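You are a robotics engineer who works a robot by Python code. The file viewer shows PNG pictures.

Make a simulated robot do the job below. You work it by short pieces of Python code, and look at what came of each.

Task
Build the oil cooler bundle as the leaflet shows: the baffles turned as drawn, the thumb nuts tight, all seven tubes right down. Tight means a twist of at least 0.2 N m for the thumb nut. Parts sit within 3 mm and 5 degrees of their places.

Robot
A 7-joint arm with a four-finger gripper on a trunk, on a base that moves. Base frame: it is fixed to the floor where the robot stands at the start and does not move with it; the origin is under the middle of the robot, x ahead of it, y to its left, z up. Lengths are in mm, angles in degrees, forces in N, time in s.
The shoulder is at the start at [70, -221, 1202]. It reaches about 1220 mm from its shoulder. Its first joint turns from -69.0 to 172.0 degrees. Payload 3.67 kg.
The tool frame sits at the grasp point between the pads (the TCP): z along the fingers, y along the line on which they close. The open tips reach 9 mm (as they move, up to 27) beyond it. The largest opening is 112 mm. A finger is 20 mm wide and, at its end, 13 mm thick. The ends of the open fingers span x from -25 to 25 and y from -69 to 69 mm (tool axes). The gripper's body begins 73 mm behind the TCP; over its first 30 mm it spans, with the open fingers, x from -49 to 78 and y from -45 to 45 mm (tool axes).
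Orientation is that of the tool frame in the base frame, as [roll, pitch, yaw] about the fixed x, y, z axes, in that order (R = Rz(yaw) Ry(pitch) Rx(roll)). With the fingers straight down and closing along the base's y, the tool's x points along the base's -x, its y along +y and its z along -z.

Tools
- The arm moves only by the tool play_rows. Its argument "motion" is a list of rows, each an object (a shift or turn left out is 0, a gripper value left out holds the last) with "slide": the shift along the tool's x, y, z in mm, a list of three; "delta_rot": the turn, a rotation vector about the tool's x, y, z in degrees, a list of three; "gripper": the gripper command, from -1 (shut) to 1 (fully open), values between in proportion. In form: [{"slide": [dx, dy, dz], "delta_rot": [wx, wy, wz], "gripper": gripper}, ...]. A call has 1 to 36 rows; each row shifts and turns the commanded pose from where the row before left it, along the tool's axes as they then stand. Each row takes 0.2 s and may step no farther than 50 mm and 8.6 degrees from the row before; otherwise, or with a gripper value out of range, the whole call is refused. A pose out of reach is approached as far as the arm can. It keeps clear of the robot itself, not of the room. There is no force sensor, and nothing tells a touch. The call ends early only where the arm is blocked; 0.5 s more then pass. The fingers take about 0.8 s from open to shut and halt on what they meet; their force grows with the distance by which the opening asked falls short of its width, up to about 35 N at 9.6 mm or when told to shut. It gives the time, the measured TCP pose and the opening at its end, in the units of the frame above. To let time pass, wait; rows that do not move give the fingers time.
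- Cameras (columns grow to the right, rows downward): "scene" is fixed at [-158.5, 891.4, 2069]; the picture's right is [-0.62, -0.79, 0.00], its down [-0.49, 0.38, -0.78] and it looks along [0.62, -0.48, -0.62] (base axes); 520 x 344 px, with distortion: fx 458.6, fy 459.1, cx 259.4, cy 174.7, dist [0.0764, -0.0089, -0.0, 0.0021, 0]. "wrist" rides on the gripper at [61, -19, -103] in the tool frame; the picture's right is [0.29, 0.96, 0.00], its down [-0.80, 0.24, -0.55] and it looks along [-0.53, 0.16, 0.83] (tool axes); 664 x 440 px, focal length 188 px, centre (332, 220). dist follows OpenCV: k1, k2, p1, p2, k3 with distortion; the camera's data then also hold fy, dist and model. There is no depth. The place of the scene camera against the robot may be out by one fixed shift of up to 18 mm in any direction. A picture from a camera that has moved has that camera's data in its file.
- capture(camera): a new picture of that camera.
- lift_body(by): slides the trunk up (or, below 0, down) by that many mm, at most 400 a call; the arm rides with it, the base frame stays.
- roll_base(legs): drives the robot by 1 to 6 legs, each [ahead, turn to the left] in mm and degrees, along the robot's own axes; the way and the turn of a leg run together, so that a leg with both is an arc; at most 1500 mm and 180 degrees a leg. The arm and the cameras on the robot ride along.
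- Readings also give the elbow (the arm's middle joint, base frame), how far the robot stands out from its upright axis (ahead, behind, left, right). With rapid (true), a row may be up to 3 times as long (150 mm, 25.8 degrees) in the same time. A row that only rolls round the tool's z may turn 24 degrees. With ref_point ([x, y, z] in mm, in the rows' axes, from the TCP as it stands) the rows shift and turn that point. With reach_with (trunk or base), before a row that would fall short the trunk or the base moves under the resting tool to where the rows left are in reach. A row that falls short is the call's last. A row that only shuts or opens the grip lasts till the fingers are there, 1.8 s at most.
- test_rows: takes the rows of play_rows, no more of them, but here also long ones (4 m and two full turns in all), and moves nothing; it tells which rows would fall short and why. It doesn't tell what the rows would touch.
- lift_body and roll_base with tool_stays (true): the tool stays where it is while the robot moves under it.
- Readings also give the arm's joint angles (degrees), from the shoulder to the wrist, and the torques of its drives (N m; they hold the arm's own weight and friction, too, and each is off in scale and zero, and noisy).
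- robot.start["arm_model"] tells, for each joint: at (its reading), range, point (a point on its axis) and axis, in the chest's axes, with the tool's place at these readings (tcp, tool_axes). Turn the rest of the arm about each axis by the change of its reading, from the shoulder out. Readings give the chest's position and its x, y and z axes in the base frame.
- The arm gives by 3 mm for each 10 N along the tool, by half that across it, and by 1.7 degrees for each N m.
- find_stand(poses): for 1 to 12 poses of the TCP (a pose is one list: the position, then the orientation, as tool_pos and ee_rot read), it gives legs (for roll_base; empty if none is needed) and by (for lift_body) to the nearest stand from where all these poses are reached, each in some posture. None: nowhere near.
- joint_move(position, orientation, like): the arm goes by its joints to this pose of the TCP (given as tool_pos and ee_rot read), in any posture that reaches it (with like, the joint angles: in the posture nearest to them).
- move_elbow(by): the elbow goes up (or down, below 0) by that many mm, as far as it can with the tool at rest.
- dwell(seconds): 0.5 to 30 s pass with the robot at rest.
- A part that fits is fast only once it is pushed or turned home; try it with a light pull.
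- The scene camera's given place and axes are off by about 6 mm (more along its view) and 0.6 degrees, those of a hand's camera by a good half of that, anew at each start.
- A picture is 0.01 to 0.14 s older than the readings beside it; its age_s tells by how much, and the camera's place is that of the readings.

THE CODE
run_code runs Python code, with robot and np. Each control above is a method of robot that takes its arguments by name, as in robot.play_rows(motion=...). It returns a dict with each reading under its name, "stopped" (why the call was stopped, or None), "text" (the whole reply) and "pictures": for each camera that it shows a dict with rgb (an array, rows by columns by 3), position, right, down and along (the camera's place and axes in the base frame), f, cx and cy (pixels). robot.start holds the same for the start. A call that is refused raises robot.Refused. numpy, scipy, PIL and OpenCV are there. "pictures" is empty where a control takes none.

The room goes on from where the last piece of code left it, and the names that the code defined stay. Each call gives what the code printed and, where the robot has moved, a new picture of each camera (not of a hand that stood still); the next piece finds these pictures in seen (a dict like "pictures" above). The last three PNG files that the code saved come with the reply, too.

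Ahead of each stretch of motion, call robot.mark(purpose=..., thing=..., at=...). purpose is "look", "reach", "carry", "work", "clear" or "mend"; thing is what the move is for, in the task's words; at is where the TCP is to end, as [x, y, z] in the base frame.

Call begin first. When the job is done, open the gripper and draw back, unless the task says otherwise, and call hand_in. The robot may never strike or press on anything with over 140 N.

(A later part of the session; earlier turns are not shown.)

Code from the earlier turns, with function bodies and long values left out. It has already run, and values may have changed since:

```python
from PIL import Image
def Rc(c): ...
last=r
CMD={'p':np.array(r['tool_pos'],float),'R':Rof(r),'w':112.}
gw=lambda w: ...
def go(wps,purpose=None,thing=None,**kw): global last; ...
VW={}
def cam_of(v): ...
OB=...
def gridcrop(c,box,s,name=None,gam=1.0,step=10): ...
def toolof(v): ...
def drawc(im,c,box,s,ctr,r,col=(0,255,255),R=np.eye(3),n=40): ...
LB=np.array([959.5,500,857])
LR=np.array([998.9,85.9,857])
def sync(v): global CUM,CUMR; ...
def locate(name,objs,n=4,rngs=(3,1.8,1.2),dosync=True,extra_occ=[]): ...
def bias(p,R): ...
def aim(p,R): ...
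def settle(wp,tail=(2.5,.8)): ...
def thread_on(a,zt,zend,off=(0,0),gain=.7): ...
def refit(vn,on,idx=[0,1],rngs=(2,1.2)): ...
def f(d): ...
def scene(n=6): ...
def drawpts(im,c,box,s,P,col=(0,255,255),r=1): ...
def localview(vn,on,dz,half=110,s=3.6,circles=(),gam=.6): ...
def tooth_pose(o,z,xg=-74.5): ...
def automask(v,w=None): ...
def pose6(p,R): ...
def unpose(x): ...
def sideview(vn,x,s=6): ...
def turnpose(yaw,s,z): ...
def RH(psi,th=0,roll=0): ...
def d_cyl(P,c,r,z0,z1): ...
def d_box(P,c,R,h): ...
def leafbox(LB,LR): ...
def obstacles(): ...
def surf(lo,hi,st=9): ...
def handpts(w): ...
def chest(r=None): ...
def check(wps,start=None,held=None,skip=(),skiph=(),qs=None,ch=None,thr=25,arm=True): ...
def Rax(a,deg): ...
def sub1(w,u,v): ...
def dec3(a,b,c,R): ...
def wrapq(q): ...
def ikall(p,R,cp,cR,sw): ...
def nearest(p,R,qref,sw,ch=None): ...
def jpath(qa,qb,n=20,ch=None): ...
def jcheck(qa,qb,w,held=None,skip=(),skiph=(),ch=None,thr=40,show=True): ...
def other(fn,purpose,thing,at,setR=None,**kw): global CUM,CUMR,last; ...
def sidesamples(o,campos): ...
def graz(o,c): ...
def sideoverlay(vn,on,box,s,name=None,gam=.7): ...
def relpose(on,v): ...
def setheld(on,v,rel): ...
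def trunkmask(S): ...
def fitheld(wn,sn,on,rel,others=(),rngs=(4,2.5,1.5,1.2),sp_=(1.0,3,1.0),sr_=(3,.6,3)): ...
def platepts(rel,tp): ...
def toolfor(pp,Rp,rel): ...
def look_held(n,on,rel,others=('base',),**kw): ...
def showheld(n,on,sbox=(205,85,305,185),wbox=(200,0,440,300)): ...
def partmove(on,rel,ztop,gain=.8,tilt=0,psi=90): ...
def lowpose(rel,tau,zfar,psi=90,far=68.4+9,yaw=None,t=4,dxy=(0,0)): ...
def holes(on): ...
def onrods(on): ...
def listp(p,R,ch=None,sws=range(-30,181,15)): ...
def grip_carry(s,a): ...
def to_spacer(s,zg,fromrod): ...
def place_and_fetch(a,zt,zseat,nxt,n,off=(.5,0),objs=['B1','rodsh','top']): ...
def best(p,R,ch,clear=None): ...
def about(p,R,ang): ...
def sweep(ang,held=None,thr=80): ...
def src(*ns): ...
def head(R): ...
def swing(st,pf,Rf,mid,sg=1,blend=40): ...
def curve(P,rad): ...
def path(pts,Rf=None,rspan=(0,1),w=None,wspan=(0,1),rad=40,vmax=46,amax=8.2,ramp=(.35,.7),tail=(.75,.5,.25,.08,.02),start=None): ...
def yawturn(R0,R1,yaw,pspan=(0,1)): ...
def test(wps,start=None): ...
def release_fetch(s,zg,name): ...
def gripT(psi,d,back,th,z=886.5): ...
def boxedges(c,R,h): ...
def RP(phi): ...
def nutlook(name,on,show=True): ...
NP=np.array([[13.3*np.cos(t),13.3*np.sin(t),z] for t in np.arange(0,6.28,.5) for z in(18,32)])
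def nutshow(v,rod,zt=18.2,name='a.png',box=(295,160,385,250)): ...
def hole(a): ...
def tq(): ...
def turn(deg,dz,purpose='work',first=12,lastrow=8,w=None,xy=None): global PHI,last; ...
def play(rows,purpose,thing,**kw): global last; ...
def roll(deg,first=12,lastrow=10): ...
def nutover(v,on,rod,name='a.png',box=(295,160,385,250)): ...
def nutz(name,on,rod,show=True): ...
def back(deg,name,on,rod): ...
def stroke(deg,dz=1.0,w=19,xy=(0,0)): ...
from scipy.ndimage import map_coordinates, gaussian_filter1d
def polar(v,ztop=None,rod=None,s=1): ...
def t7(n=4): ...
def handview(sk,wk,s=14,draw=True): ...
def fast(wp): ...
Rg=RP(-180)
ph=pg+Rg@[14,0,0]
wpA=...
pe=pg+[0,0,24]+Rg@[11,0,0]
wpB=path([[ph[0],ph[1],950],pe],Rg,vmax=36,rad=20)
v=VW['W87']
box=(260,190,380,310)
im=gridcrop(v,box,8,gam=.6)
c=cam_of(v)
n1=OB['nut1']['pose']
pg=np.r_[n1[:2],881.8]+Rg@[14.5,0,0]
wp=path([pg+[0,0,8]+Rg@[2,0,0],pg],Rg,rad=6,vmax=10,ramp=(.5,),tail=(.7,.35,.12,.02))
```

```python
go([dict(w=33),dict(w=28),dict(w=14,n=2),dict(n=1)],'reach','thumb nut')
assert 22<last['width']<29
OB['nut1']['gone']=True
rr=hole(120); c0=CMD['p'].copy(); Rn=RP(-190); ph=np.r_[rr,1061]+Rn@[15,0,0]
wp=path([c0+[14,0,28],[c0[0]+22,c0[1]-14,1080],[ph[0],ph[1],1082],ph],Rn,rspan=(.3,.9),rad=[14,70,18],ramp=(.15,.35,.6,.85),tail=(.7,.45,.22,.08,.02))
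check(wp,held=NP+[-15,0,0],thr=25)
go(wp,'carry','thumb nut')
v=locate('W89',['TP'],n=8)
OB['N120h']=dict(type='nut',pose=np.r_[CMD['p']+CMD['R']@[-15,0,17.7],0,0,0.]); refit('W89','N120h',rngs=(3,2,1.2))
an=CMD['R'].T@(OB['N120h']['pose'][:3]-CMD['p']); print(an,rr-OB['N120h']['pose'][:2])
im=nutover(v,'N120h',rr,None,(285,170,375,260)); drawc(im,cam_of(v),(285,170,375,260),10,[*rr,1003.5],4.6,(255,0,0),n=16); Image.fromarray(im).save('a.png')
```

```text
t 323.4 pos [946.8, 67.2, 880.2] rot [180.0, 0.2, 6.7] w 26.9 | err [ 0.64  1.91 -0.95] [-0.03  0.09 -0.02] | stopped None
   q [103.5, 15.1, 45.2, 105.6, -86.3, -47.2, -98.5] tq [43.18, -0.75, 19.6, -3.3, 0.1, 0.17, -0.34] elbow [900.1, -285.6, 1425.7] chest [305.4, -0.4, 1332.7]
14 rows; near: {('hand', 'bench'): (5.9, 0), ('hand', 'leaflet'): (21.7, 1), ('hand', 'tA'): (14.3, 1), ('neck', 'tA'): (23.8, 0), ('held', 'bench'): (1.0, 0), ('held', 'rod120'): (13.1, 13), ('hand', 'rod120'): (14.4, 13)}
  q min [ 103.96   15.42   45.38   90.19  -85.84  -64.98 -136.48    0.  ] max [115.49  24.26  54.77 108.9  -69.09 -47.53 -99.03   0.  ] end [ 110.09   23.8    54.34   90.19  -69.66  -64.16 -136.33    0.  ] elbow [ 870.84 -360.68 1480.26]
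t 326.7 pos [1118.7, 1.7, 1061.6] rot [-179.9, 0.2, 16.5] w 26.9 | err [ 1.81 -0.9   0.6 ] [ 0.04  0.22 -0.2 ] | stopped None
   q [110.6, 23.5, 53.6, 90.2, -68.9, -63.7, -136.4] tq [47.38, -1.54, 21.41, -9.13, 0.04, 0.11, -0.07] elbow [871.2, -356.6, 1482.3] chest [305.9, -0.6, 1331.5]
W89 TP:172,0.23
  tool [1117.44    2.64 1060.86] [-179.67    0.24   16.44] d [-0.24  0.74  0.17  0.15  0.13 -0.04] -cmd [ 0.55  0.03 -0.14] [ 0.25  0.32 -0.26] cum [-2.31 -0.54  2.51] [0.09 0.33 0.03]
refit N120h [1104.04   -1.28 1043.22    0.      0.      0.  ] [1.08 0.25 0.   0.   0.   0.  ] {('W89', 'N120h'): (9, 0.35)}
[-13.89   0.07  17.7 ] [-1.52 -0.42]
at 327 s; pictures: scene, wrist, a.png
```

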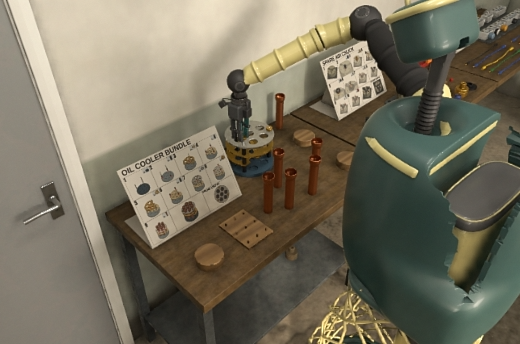

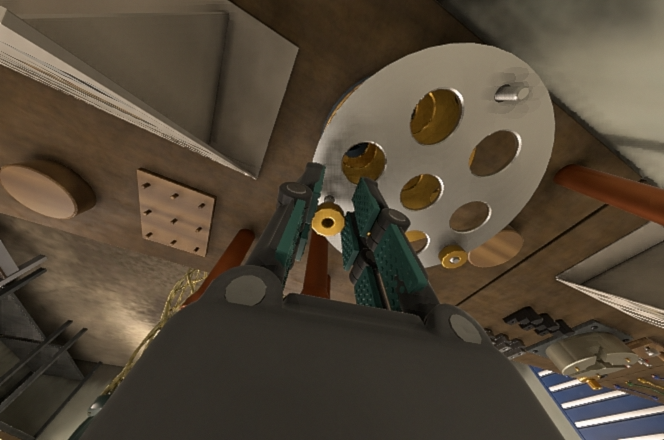

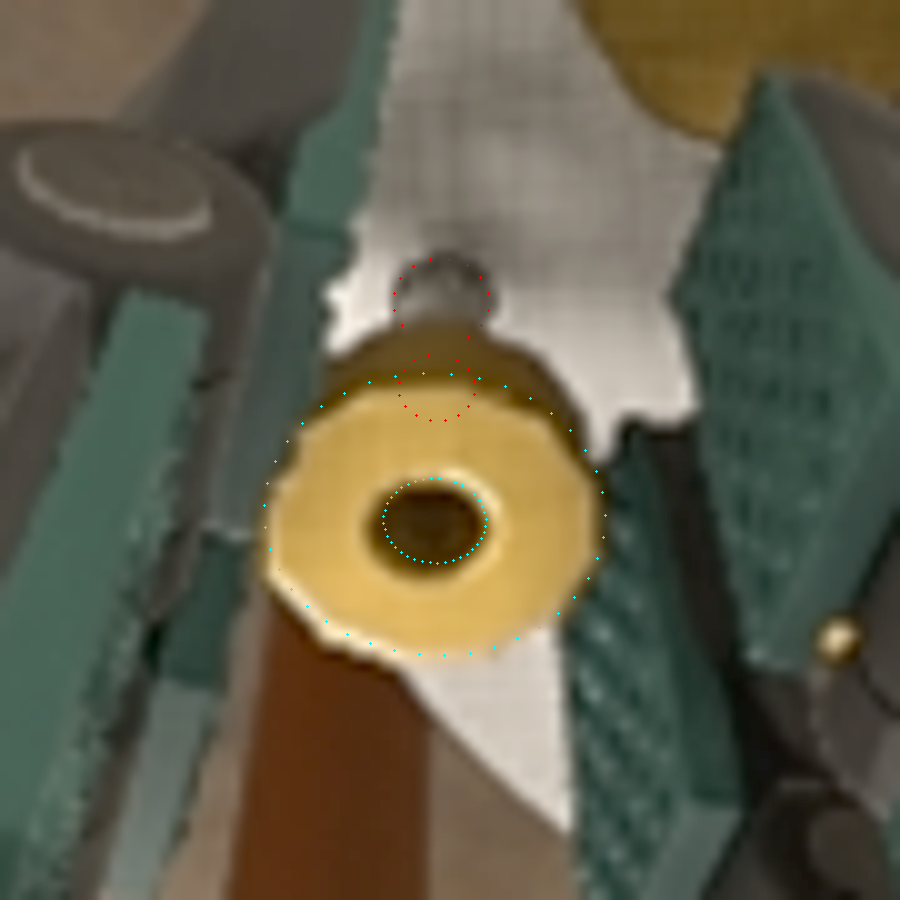

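```python
c0=CMD['p'].copy(); q_=c0[:2]+(rr+[.3,0]-OB['N120h']['pose'][:2])*.8
go([dict(p=[*q_,1057],R=Rn,n=2),dict(p=[*q_,1049],v=2.7),dict(p=[*q_,1041],v=4),dict(p=[*q_,1039.5]),dict(n=1)],'carry','thumb nut')
v=locate('W90',['TP'],n=8,dosync=False); p_,R_=toolof(v)
OB['N120h']['pose'][:3]=p_+R_@an; print('\n',rr-OB['N120h']['pose'][:2],OB['N120h']['pose'][2])
im=nutover(v,'N120h',rr,'a.png',(285,170,375,260))
```

```text
t 328.7 pos [1115.9, 2.2, 1040.2] rot [179.6, -0.2, 16.9] w 26.9 | err [-0.57 -0.1   0.7 ] [-0.33 -0.31  0.2 ] | stopped None
   q [109.3, 23.2, 53.3, 90.2, -70.6, -62.8, -135.9] tq [43.87, -3.33, 21.59, -5.18, 0.68, 1.02, -0.23] elbow [876.8, -354.5, 1475.4] chest [305.7, -0.4, 1332.1]
W90 TP:152,0.22
  tool [1116.38    1.98 1040.42] [179.78  -0.1   16.85] d [-0.09 -0.3   0.07  0.15  0.14 -0.05] -cmd [-0.09 -0.32  0.92] [-0.18 -0.16  0.15] 
 [-0.63  0.46] 1022.704047120816
at 329 s; pictures: scene, wrist, a.png
```

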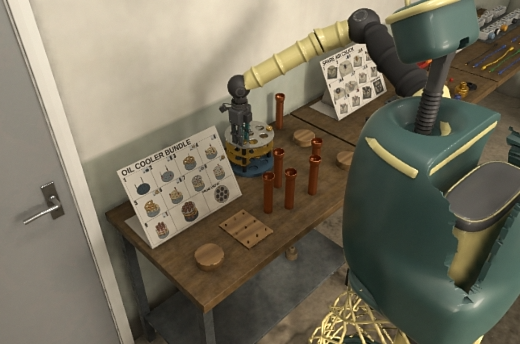

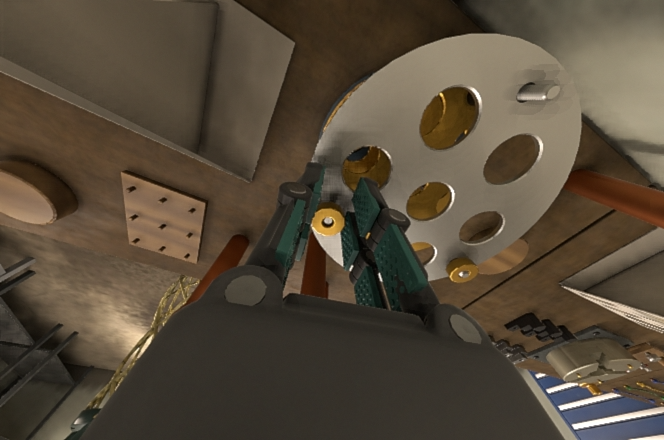

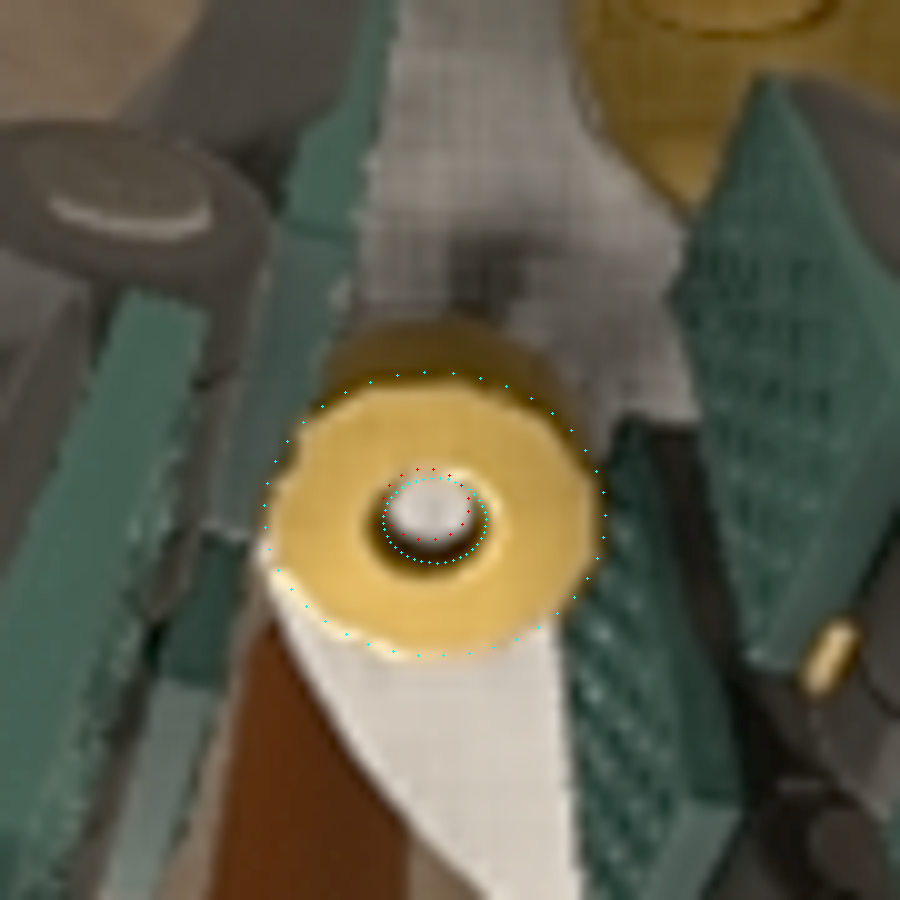

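```python
sync(v)
go([dict(w=38),dict(p=[*rr,1039.5],R=RP(-208),n=3),dict(n=1)],'reach','thumb nut')
v=nutz('W91','N120h',rr); sync(v); print(last["joints allow a turn about the tool's z of"])
e=rr-CMD['p'][:2]
assert np.linalg.norm(e)<3
stroke(365,1.3,w=15,xy=e*.7)
v=locate('W92',['TP'],n=8,dosync=False); im=nutover(v,'N120h',rr,'b.png')
```

```text
t 330.4 pos [1101.8, -0.5, 1038.4] rot [-180.0, -0.5, 34.6] w 37.4 | err [-0.72  1.21 -1.1 ] [ 0.28 -0.41 -0.1 ] | stopped None
   q [108.5, 25.2, 54.8, 92.8, -72.9, -62.8, -151.7] tq [47.08, -0.08, 21.36, -7.44, 0.0, 0.01, -0.18] elbow [874.0, -369.8, 1468.0] chest [304.7, -1.0, 1334.2]
W91 TP:145,0.24
  tool [1102.65   -0.84 1038.53] [-179.82   -0.58   34.58] d [ 0.29 -0.68 -0.25  0.17  0.01 -0.04] -cmd [ 0.13  0.87 -0.97] [ 0.48 -0.37 -0.12] 
  nut top 1022.21 change -0.49 {('W91', 'N120h'): (14, 0.19)} | tcp above it 16.3 off [-0.13 -0.87]
[360.0, -20.0]
t 335.5 pos [1103.1, -2.2, 1037.9] rot [179.7, -0.4, 29.2] w 24.3 | err [ 0.53 -0.76  0.67] [-0.54 -0.12 -0.39] | stopped None
   q [129.6, -16.9, 0.3, 92.8, 17.4, -36.3, 154.5] tq [45.16, 4.64, -0.32, -14.43, 0.4, -0.84, -0.2] elbow [785.5, -31.2, 1622.2] chest [305.3, -0.8, 1333.8]
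W92 TP:138,0.28
  tool [1103.16   -1.79 1036.58] [179.9   -0.39  29.32] d [ 0.01  0.05 -0.15  0.16  0.1   0.09] -cmd [ 0.58 -0.35 -0.65] [-0.38 -0.02 -0.26]
at 336 s; pictures: scene, wrist, a.png, b.png
```

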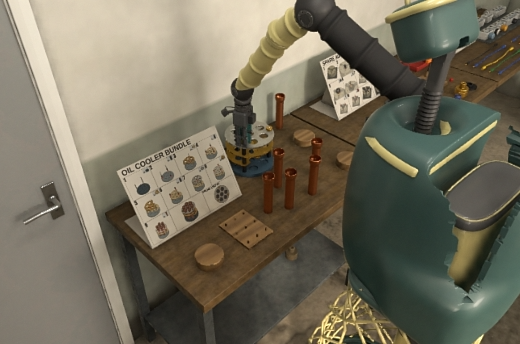

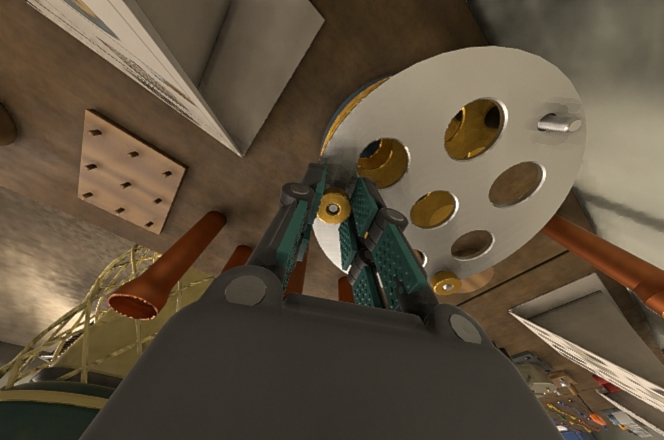

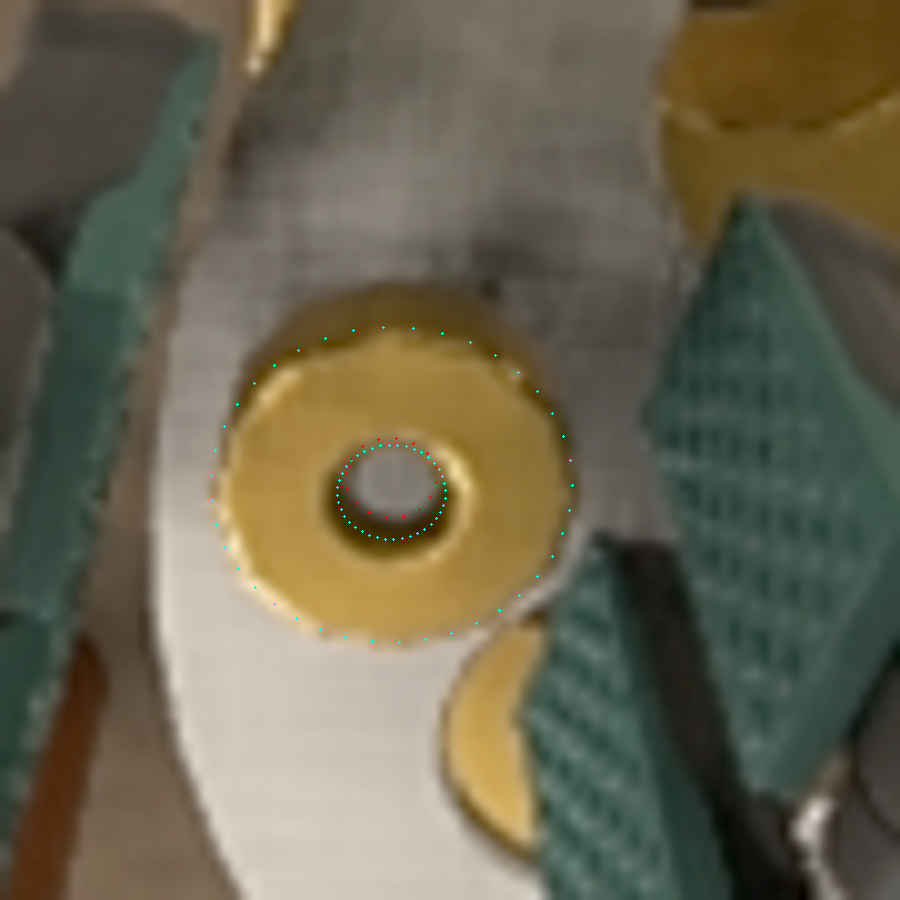

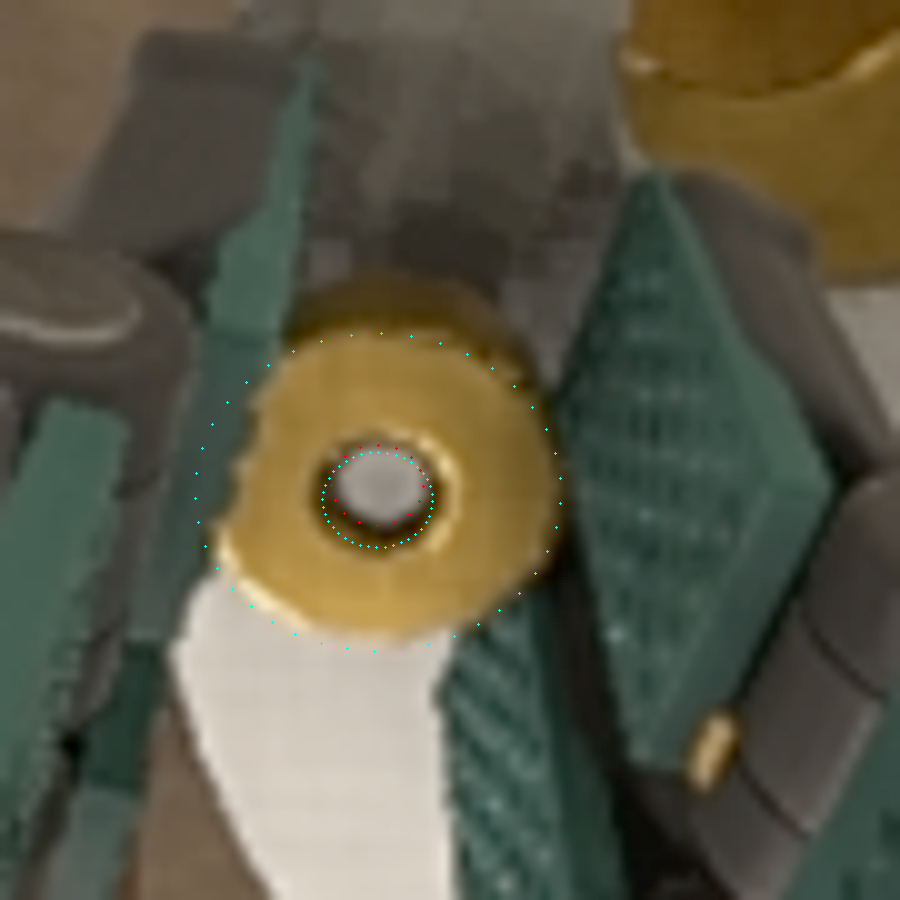

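```python
for k in(93,94):
    v=back(365,'W%d'%k,'N120h',rr)
    stroke(365,1.0,w=15)
    if last['stopped']: break
```

```text
t 339.8 pos [1102.0, -2.7, 1037.8] rot [-180.0, 0.0, 34.9] w 38.4 | err [-0.57 -1.26  0.57] [-0.48  0.37  0.32] | stopped None
   q [108.0, 25.2, 55.2, 92.5, -73.1, -63.5, -152.0] tq [46.84, -2.2, 21.26, -7.95, 0.13, 0.14, -0.22] elbow [873.2, -373.0, 1465.3] chest [305.4, -0.8, 1333.9]
W93 TP:152,0.23
  tool [1101.83   -2.53 1037.4 ] [-179.77   -0.11   34.76] d [-0.1  -0.53 -0.08  0.18  0.04 -0.1 ] -cmd [-0.75 -1.1   0.17] [-0.23  0.41  0.18] 
  nut top 1022.04 change -0.17 {('W93', 'N120h'): (14, 0.21)} | tcp above it 15.4 off [0.7  0.82]
t 344.6 pos [1103.0, -2.8, 1035.7] rot [180.0, -0.5, 29.6] w 25.2 | err [ 0.42 -1.37 -0.53] [-0.23 -0.06  0.02] | stopped None
   q [129.5, -16.1, 1.0, 92.9, 16.0, -35.9, 155.1] tq [45.68, 5.46, -0.96, -15.71, 0.36, -0.15, -0.25] elbow [792.2, -39.4, 1624.1] chest [306.2, -0.6, 1333.6]
t 348.8 pos [1102.7, -1.7, 1036.3] rot [179.9, -0.1, 34.8] w 38.0 | err [ 0.12 -0.27  0.07] [-0.51  0.23  0.22] | stopped None
   q [107.9, 25.4, 55.6, 92.7, -73.4, -63.7, -151.8] tq [47.73, -2.25, 21.86, -8.04, 0.17, 0.08, -0.09] elbow [871.8, -375.4, 1461.1] chest [305.9, 0.6, 1331.2]
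W94 TP:151,0.30
  tool [1102.13   -2.27 1036.2 ] [-179.89   -0.14   34.73] d [-0.37 -0.39  0.59  0.16  0.08 -0.1 ] -cmd [-0.45 -0.84 -0.03] [-0.3   0.32  0.15] 
  nut top 1019.94 change -2.1 {('W94', 'N120h'): (13, 0.22)} | tcp above it 16.3 off [0.4  0.56]
t 353.7 pos [1103.2, -1.6, 1035.7] rot [180.0, -0.6, 29.5] w 24.6 | err [ 0.62 -0.18  0.47] [-0.18 -0.15 -0.08] | stopped None
   q [129.4, -14.8, 2.2, 92.8, 13.3, -35.7, 157.2] tq [45.25, 5.05, -5.01, -13.69, -0.23, -0.83, -0.04] elbow [793.7, -50.7, 1624.7] chest [306.7, -1.6, 1332.6]
at 354 s; pictures: scene, wrist, a.png
```

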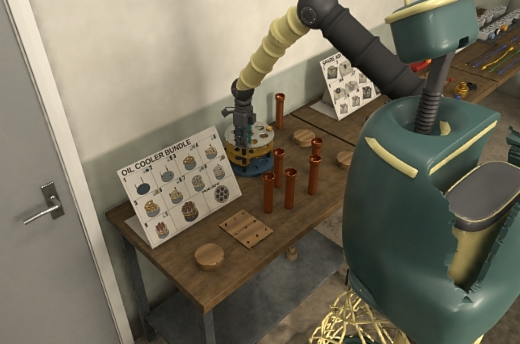

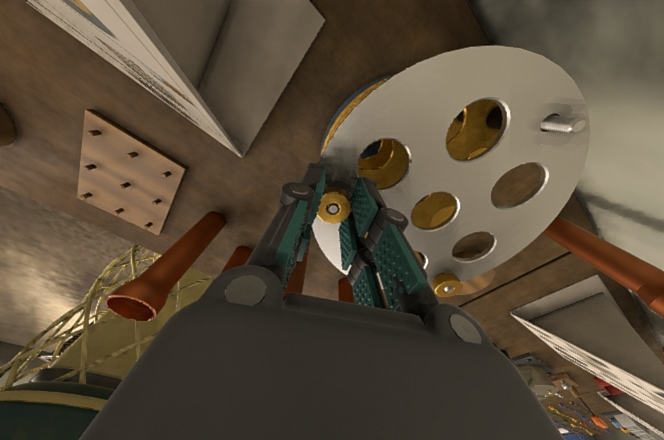

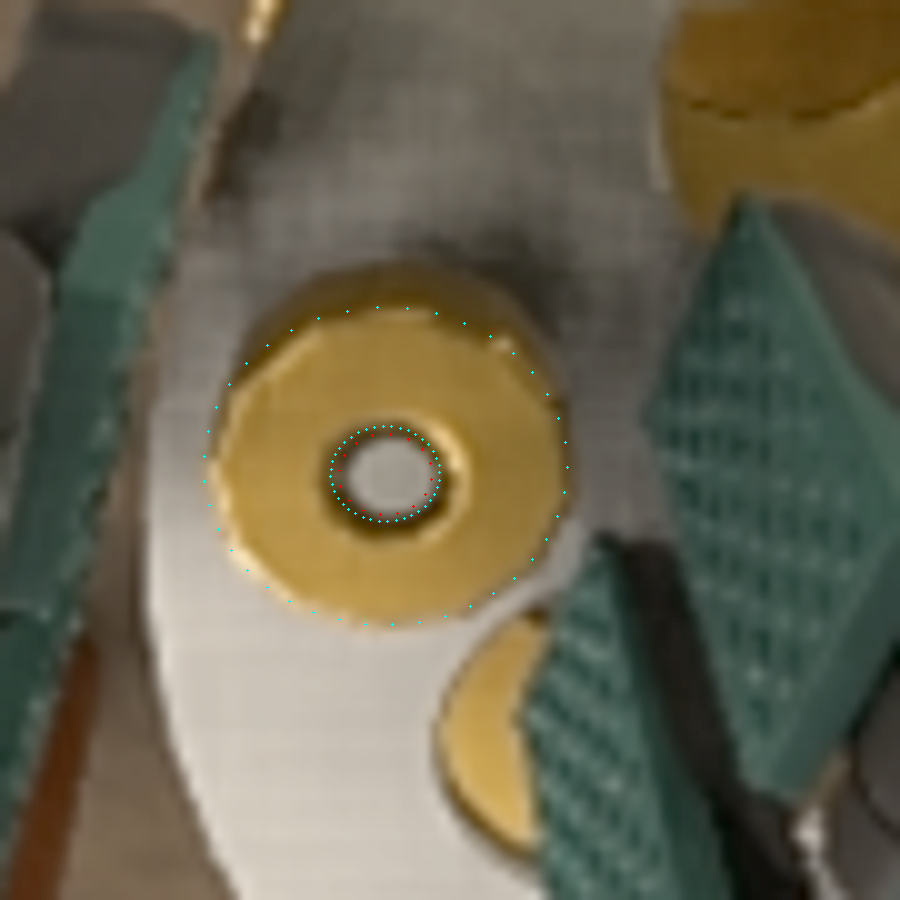

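```python
SLOW=[{'delta_rot':[0,0,a]} for a in(6,3.5,2.5,2,1.5,1,.6,.3)]
def tighten(deg,dz=.6,w=12,xy=(0,0)):
    r=play([{'gripper':gw(27),'slide':(CMD['R'].T@np.r_[xy,0]).tolist()},{'gripper':gw(w)},{'slide':[0,0,dz]}]+roll(deg-17.4,lastrow=12)+SLOW,'work','thumb nut')
    print('  twist',round(r['joint torques'][6]+.19,2)); return r
v=back(365,'W95','N120h',rr)
tighten(368)
v=locate('W96',['TP'],n=8,dosync=False); im=nutover(v,'N120h',rr,'b.png')
```

```text
t 358.0 pos [1102.5, -1.9, 1034.5] rot [-179.7, -0.2, 35.1] w 38.6 | err [-0.08 -0.48 -0.73] [-0.12  0.38  0.52] | stopped None
   q [107.5, 25.6, 56.0, 92.6, -73.8, -63.8, -151.9] tq [46.7, -1.31, 22.02, -7.52, 0.17, 0.1, -0.11] elbow [872.3, -374.9, 1457.8] chest [306.4, -1.7, 1332.1]
W95 TP:151,0.21
  tool [1102.25   -2.   1033.93] [-179.64   -0.22   34.96] d [-0.36 -0.16  0.04  0.12  0.07 -0.07] -cmd [-0.34 -0.58 -1.29] [-0.06  0.39  0.38] 
  nut top 1018.84 change -1.1 {('W95', 'N120h'): (14, 0.11)} | tcp above it 15.1 off [0.28 0.29]
t 364.1 pos [1103.1, -1.6, 1032.9] rot [179.9, -0.4, 26.9] w 24.4 | err [ 0.51 -0.19 -1.73] [-0.39 -0.03  0.31] | stopped None
   q [129.3, -15.2, 1.9, 92.7, 13.7, -35.7, 159.6] tq [46.21, 4.24, -2.13, -16.17, 0.4, -0.23, -0.01] elbow [793.6, -48.2, 1621.1] chest [305.8, -0.8, 1333.3]
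  twist 0.18
W96 TP:137,0.26
  tool [1102.97   -1.93 1033.73] [-179.95   -0.39   26.99] d [-0.22 -0.23 -0.04  0.14  0.1   0.02] -cmd [ 0.38 -0.52 -0.9 ] [-0.27  0.05  0.41]
at 364 s; pictures: scene, wrist, a.png, b.png
```

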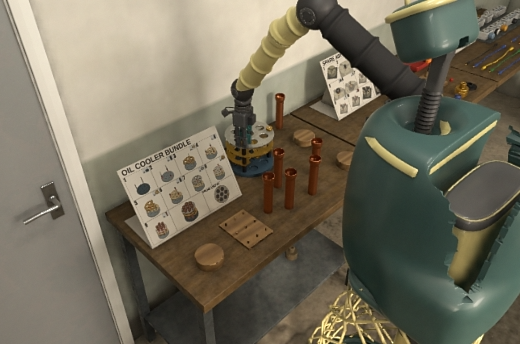

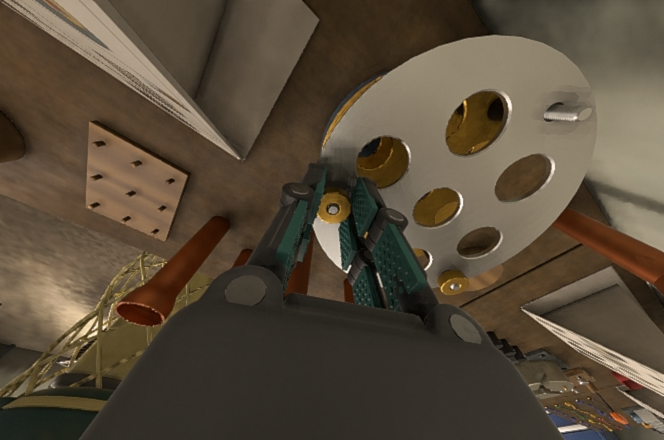

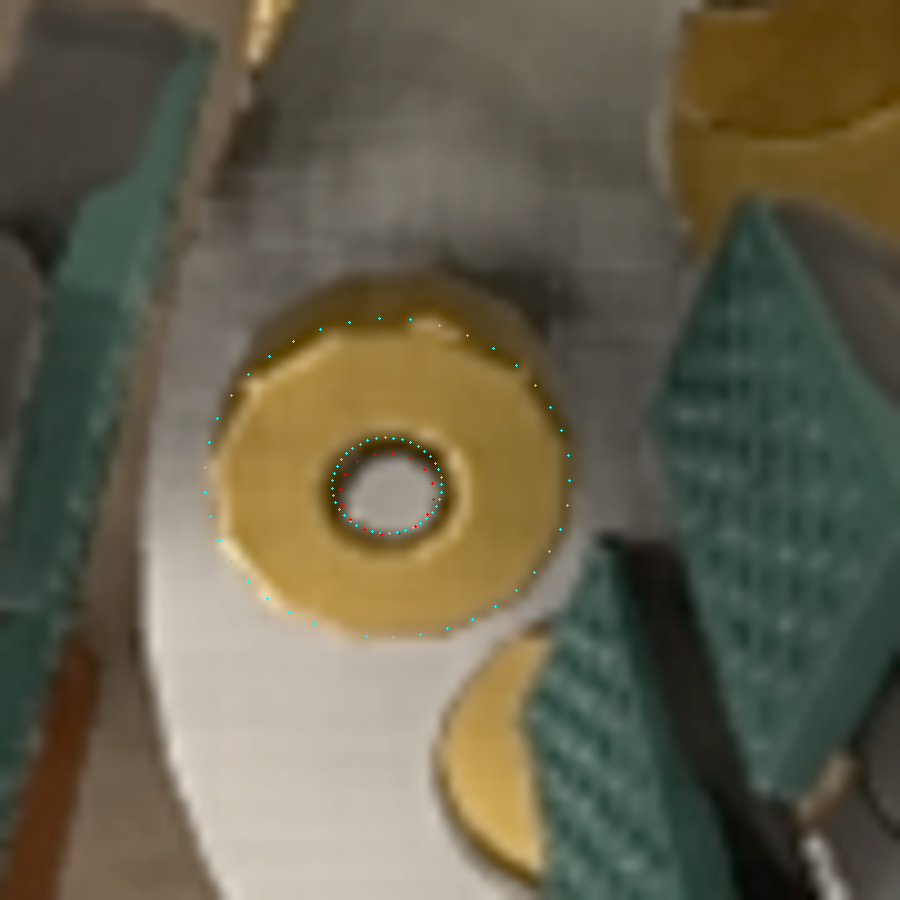

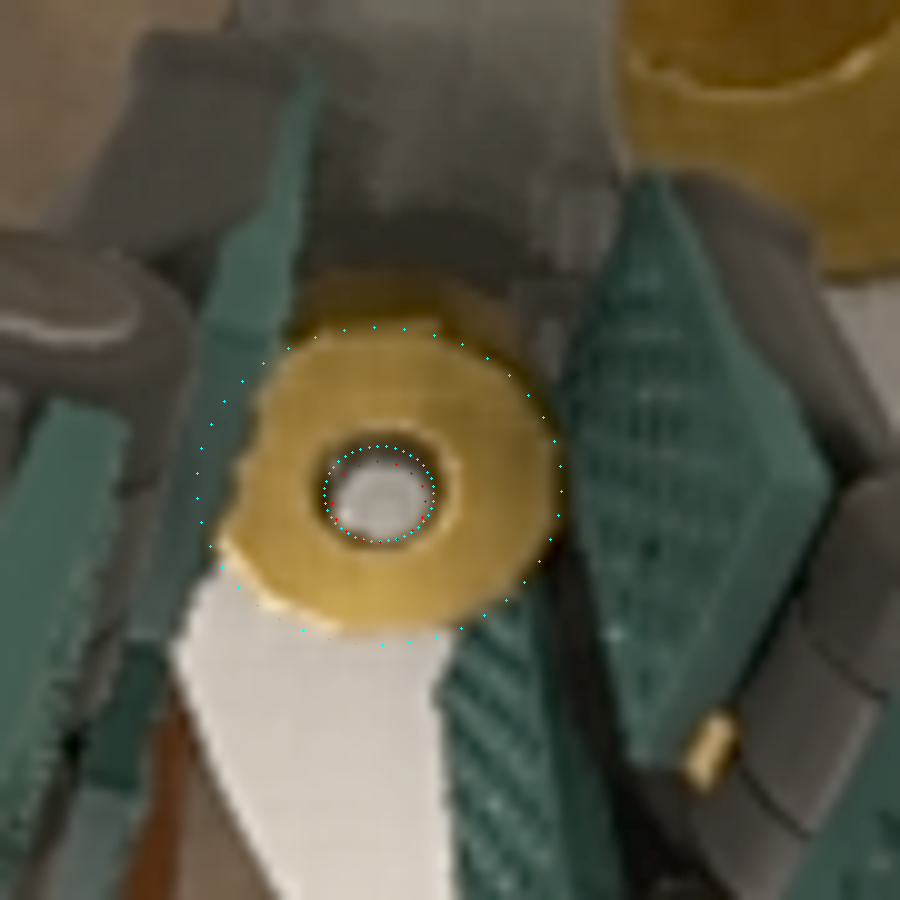

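```python
SLOW=[{'delta_rot':[0,0,a]} for a in(5,3,2.4,2,2,1.5,1,.5)]
v=back(135,'W97','N120h',rr)
tighten(120,dz=0)
v=locate('W98',['TP'],n=8,dosync=False); im=nutover(v,'N120h',rr,'b.png')
```

```text
t 366.4 pos [1101.8, -2.9, 1033.8] rot [179.9, 0.3, 161.8] w 38.1 | err [-0.79 -1.49 -0.83] [-0.48  0.06  0.22] | stopped None
   q [124.4, 6.4, 24.8, 92.8, -37.8, -41.2, 62.5] tq [45.4, 0.91, 10.24, -14.49, -0.06, 0.12, -0.12] elbow [842.4, -220.8, 1597.2] chest [305.0, -0.4, 1332.0]
W97 TP:118,0.25
  tool [1102.4    -1.8  1034.52] [179.82   0.28 161.91] d [ 0.92 -0.04  0.13  0.11 -0.01  0.07] -cmd [-0.18 -0.38 -0.11] [-0.4   0.05  0.32] 
  nut top 1018.54 change -0.3 {('W97', 'N120h'): (14, 0.21)} | tcp above it 16.0 off [0.12 0.09]
t 370.5 pos [1103.6, -2.6, 1034.4] rot [179.8, -0.2, 41.9] w 24.4 | err [ 1.01 -1.19 -0.23] [-0.5   0.09  0.32] | stopped None
   q [129.0, -12.5, 4.7, 92.6, 7.2, -35.4, 149.3] tq [46.87, 4.3, -0.63, -16.42, 0.28, -0.29, 0.05] elbow [799.7, -66.1, 1626.0] chest [307.0, 0.1, 1332.9]
  twist 0.24
W98 TP:130,0.23
  tool [1103.56   -1.69 1033.08] [-179.92   -0.28   42.06] d [-0.11  0.34 -0.55  0.18  0.11  0.08] -cmd [ 0.97 -0.28 -1.55] [-0.23  0.22  0.48]
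at 371 s; pictures: scene, wrist, a.png, b.png
```

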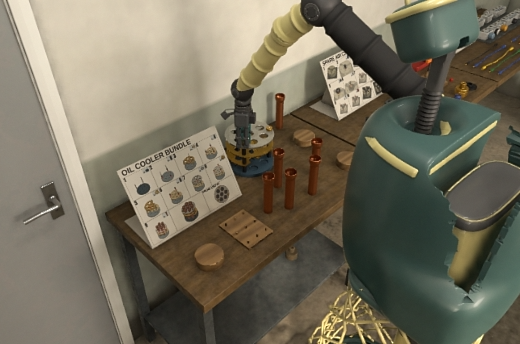

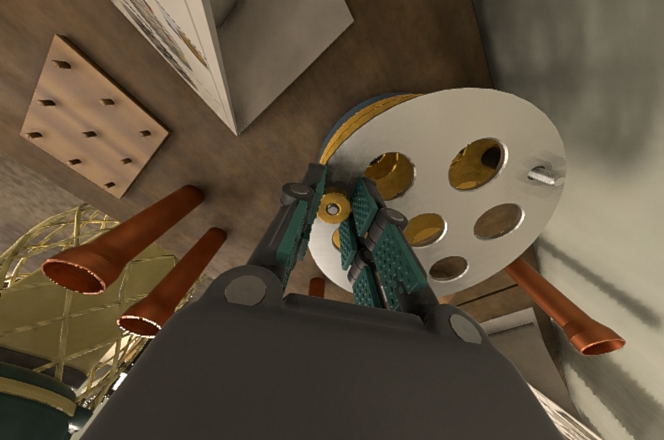

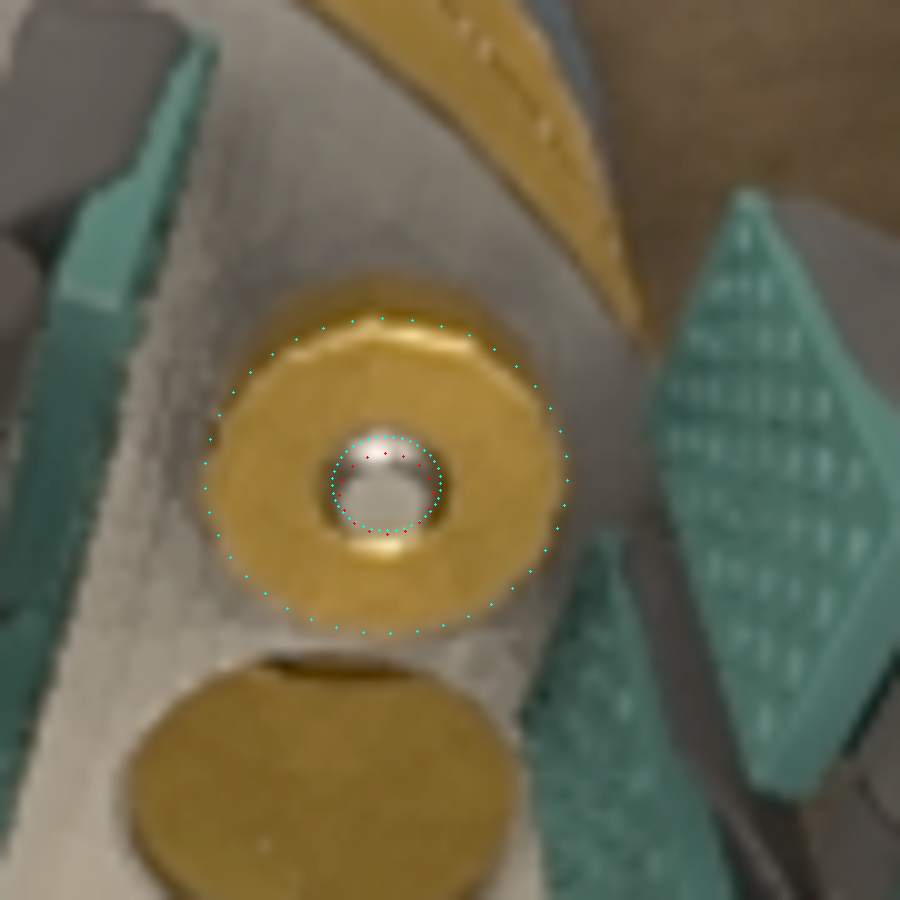

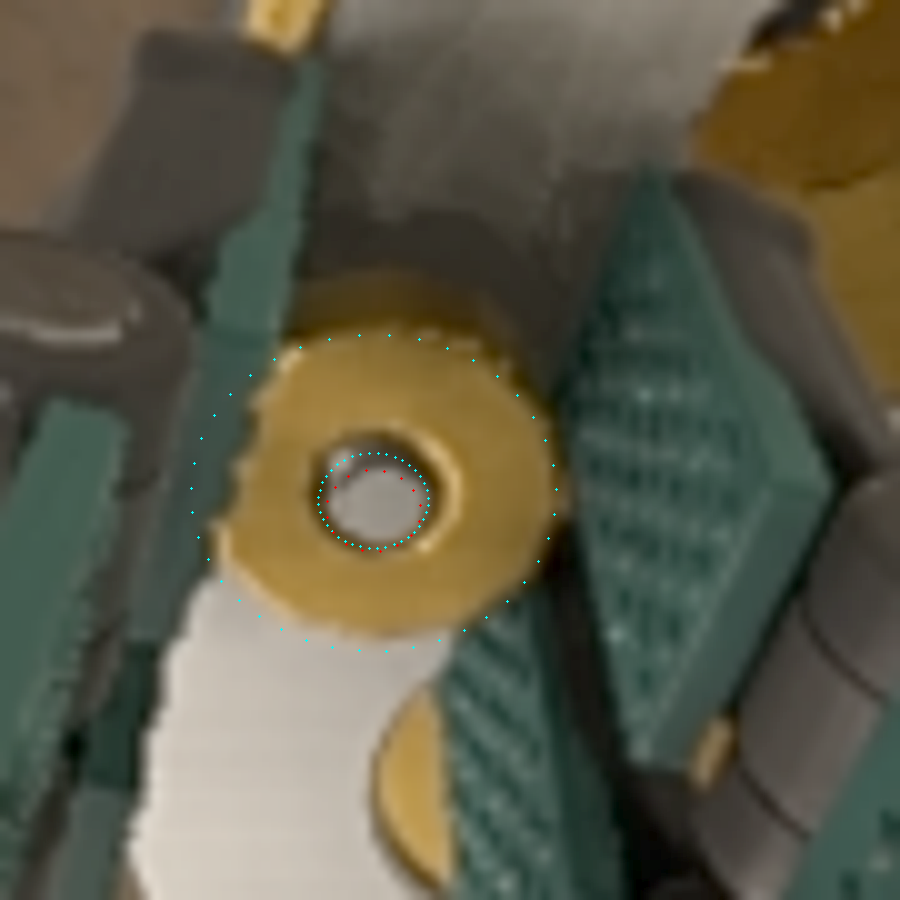

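```python
for k in range(2):
    r=play([{'delta_rot':[0,0,a]} for a in(2,2,2,1.5,1,.7,.4)],'work','thumb nut'); print('  twist',round(r['joint torques'][6]+.19,2))
v=locate('W99',['TP'],n=12,dosync=False)
box=(312,186,356,230)
Image.fromarray(np.hstack([gridcrop(VW[k],box,10,gam=.8) for k in('W96','W98','W99')])).save('a.png')
```

```text
t 372.0 pos [1103.5, -2.5, 1034.3] rot [179.8, -0.2, 33.0] w 24.4 | err [ 0.91 -1.09 -0.33] [-0.54  0.09  1.01] | stopped None
   q [129.2, -14.3, 3.0, 92.6, 11.0, -35.6, 155.5] tq [45.94, 3.89, 1.38, -16.71, 0.88, -0.23, 0.56] elbow [795.1, -53.5, 1621.6] chest [307.1, -0.3, 1332.9]
  twist 0.75
t 373.5 pos [1103.5, -2.6, 1034.3] rot [180.0, -0.2, 23.1] w 24.7 | err [ 0.91 -1.19 -0.33] [-0.41  0.19  0.72] | stopped None
   q [129.2, -15.2, 1.9, 92.6, 13.9, -36.0, 163.2] tq [45.71, 4.7, -1.94, -14.3, -0.02, -0.97, -0.12] elbow [793.3, -47.5, 1621.7] chest [307.1, 0.4, 1332.5]
  twist 0.07
W99 TP:150,0.22
  tool [1103.42   -1.84 1033.41] [-179.73   -0.11   23.22] d [-0.37  0.24 -0.7   0.2   0.19  0.13] -cmd [ 0.83 -0.43 -1.22] [-0.19  0.37  0.84]
at 374 s; pictures: scene, wrist, a.png
```

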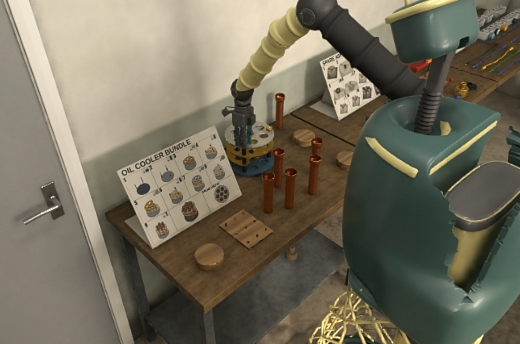

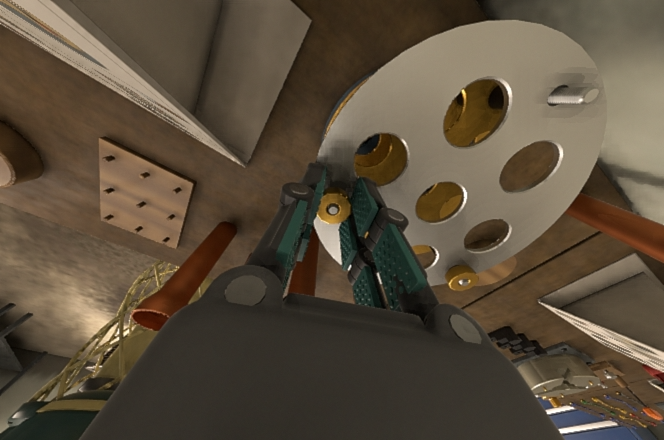

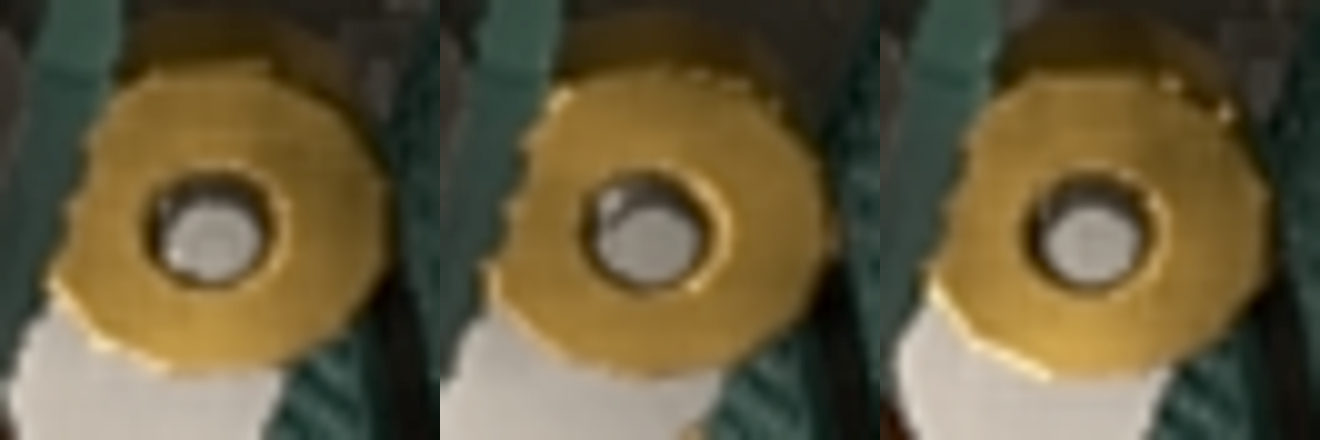

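```python
def phase(k,rod,z):
    v=VW[k]; A,r=polar(v,z,rod); A=A/A.max()
    g=np.linalg.norm(np.gradient(gaussian_filter1d(gaussian_filter1d(A,4,axis=0),1.5,axis=1,mode='wrap'),axis=0),axis=2)
    g=g/(g[(r>11.5)&(r<15)].max(0)+1e-3)
    th=np.arange(360.); use=(th<235)|(th>320); ti=np.where(use)[0]; res=[]
    for ph in np.arange(0,30,1.5):
        base=np.cos(np.radians(15))/np.cos(np.radians((th[use]-ph)%30-15)); bb=0
        for r0 in np.arange(12.8,14.1,.15):
            for a in np.arange(-1.2,1.21,.2):
                for b in np.arange(-1.2,1.21,.2):
                    rr_=r0*base+a*np.cos(np.radians(th[use]))+b*np.sin(np.radians(th[use])); bb=max(bb,g[np.clip(((rr_-9)/.05).round().astype(int),0,len(r)-1),ti].mean())
        res.append(bb)
    res=np.array(res); z_=(res*np.exp(1j*2*np.pi*np.arange(20)/20)).sum(); ph=np.angle(z_)/2/np.pi*30%30
    R=toolof(v)[1]; az=np.degrees(np.arctan2(R[1,0],R[0,0])); print(k,'tool az',round(az,1),'corner in tool',round(ph,1),'in the world',round((az-ph)%30,1),'strength',round(abs(z_)/10,3))
for k in('W79','W80','W81','W82','W83','W84','W85'): phase(k,hole(240),1018)
for k in('W95','W96','W97','W98','W99'): phase(k,hole(120),1018)
```

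```text
W79 tool az 31.6 corner in tool 19.1 in the world 12.5 strength 0.032
W80 tool az -168.5 corner in tool 18.3 in the world 23.2 strength 0.021
W81 tool az 26.3 corner in tool 20.5 in the world 5.8 strength 0.032
W82 tool az -63.6 corner in tool 21.5 in the world 5.0 strength 0.018
W83 tool az 36.5 corner in tool 12.6 in the world 23.9 strength 0.03
W84 tool az 16.8 corner in tool 24.8 in the world 22.0 strength 0.029
W85 tool az 7.5 corner in tool 14.7 in the world 22.8 strength 0.023
W95 tool az 35.0 corner in tool 29.0 in the world 5.9 strength 0.015
W96 tool az 27.0 corner in tool 25.4 in the world 1.6 strength 0.027
W97 tool az 161.9 corner in tool 9.1 in the world 2.8 strength 0.033
W98 tool az 42.1 corner in tool 14.6 in the world 27.4 strength 0.012
W99 tool az 23.2 corner in tool 28.0 in the world 25.2 strength 0.029
at 374 s; pictures: none, as the robot has not moved
```

```python
OB['N120']=dict(type='nut',pose=np.r_[hole(120),1017.8,0,0,0.]); OB['N120h']['gone']=True
LPT=boxedges(*leafbox(LB,LR))
def look(k,box,s,name,extra=True):
    v=VW[k]; c=cam_of(v); im=gridcrop(v,box,s,gam=.6)
    C=(LPT-c['position'])@Rc(c); drawpts(im,c,box,s,LPT[C[:,2]>20],(255,0,0))
    drawc(im,c,box,s,OB['nut3']['pose'][:3],13.3,n=12); drawc(im,c,box,s,OB['tG']['pose'][:3],23.3,n=20); drawc(im,c,box,s,[*OB['tG']['pose'][:2],850.5],18,n=20)
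    Image.fromarray(im).save(name)
look('W51',(400,0,664,300),4.2,'a.png'); look('W97',(330,100,664,440),3.4,'b.png'); look('W98',(0,0,380,220),3.2,'c.png')
```

```text
at 374 s; pictures: a.png, b.png, c.png
```

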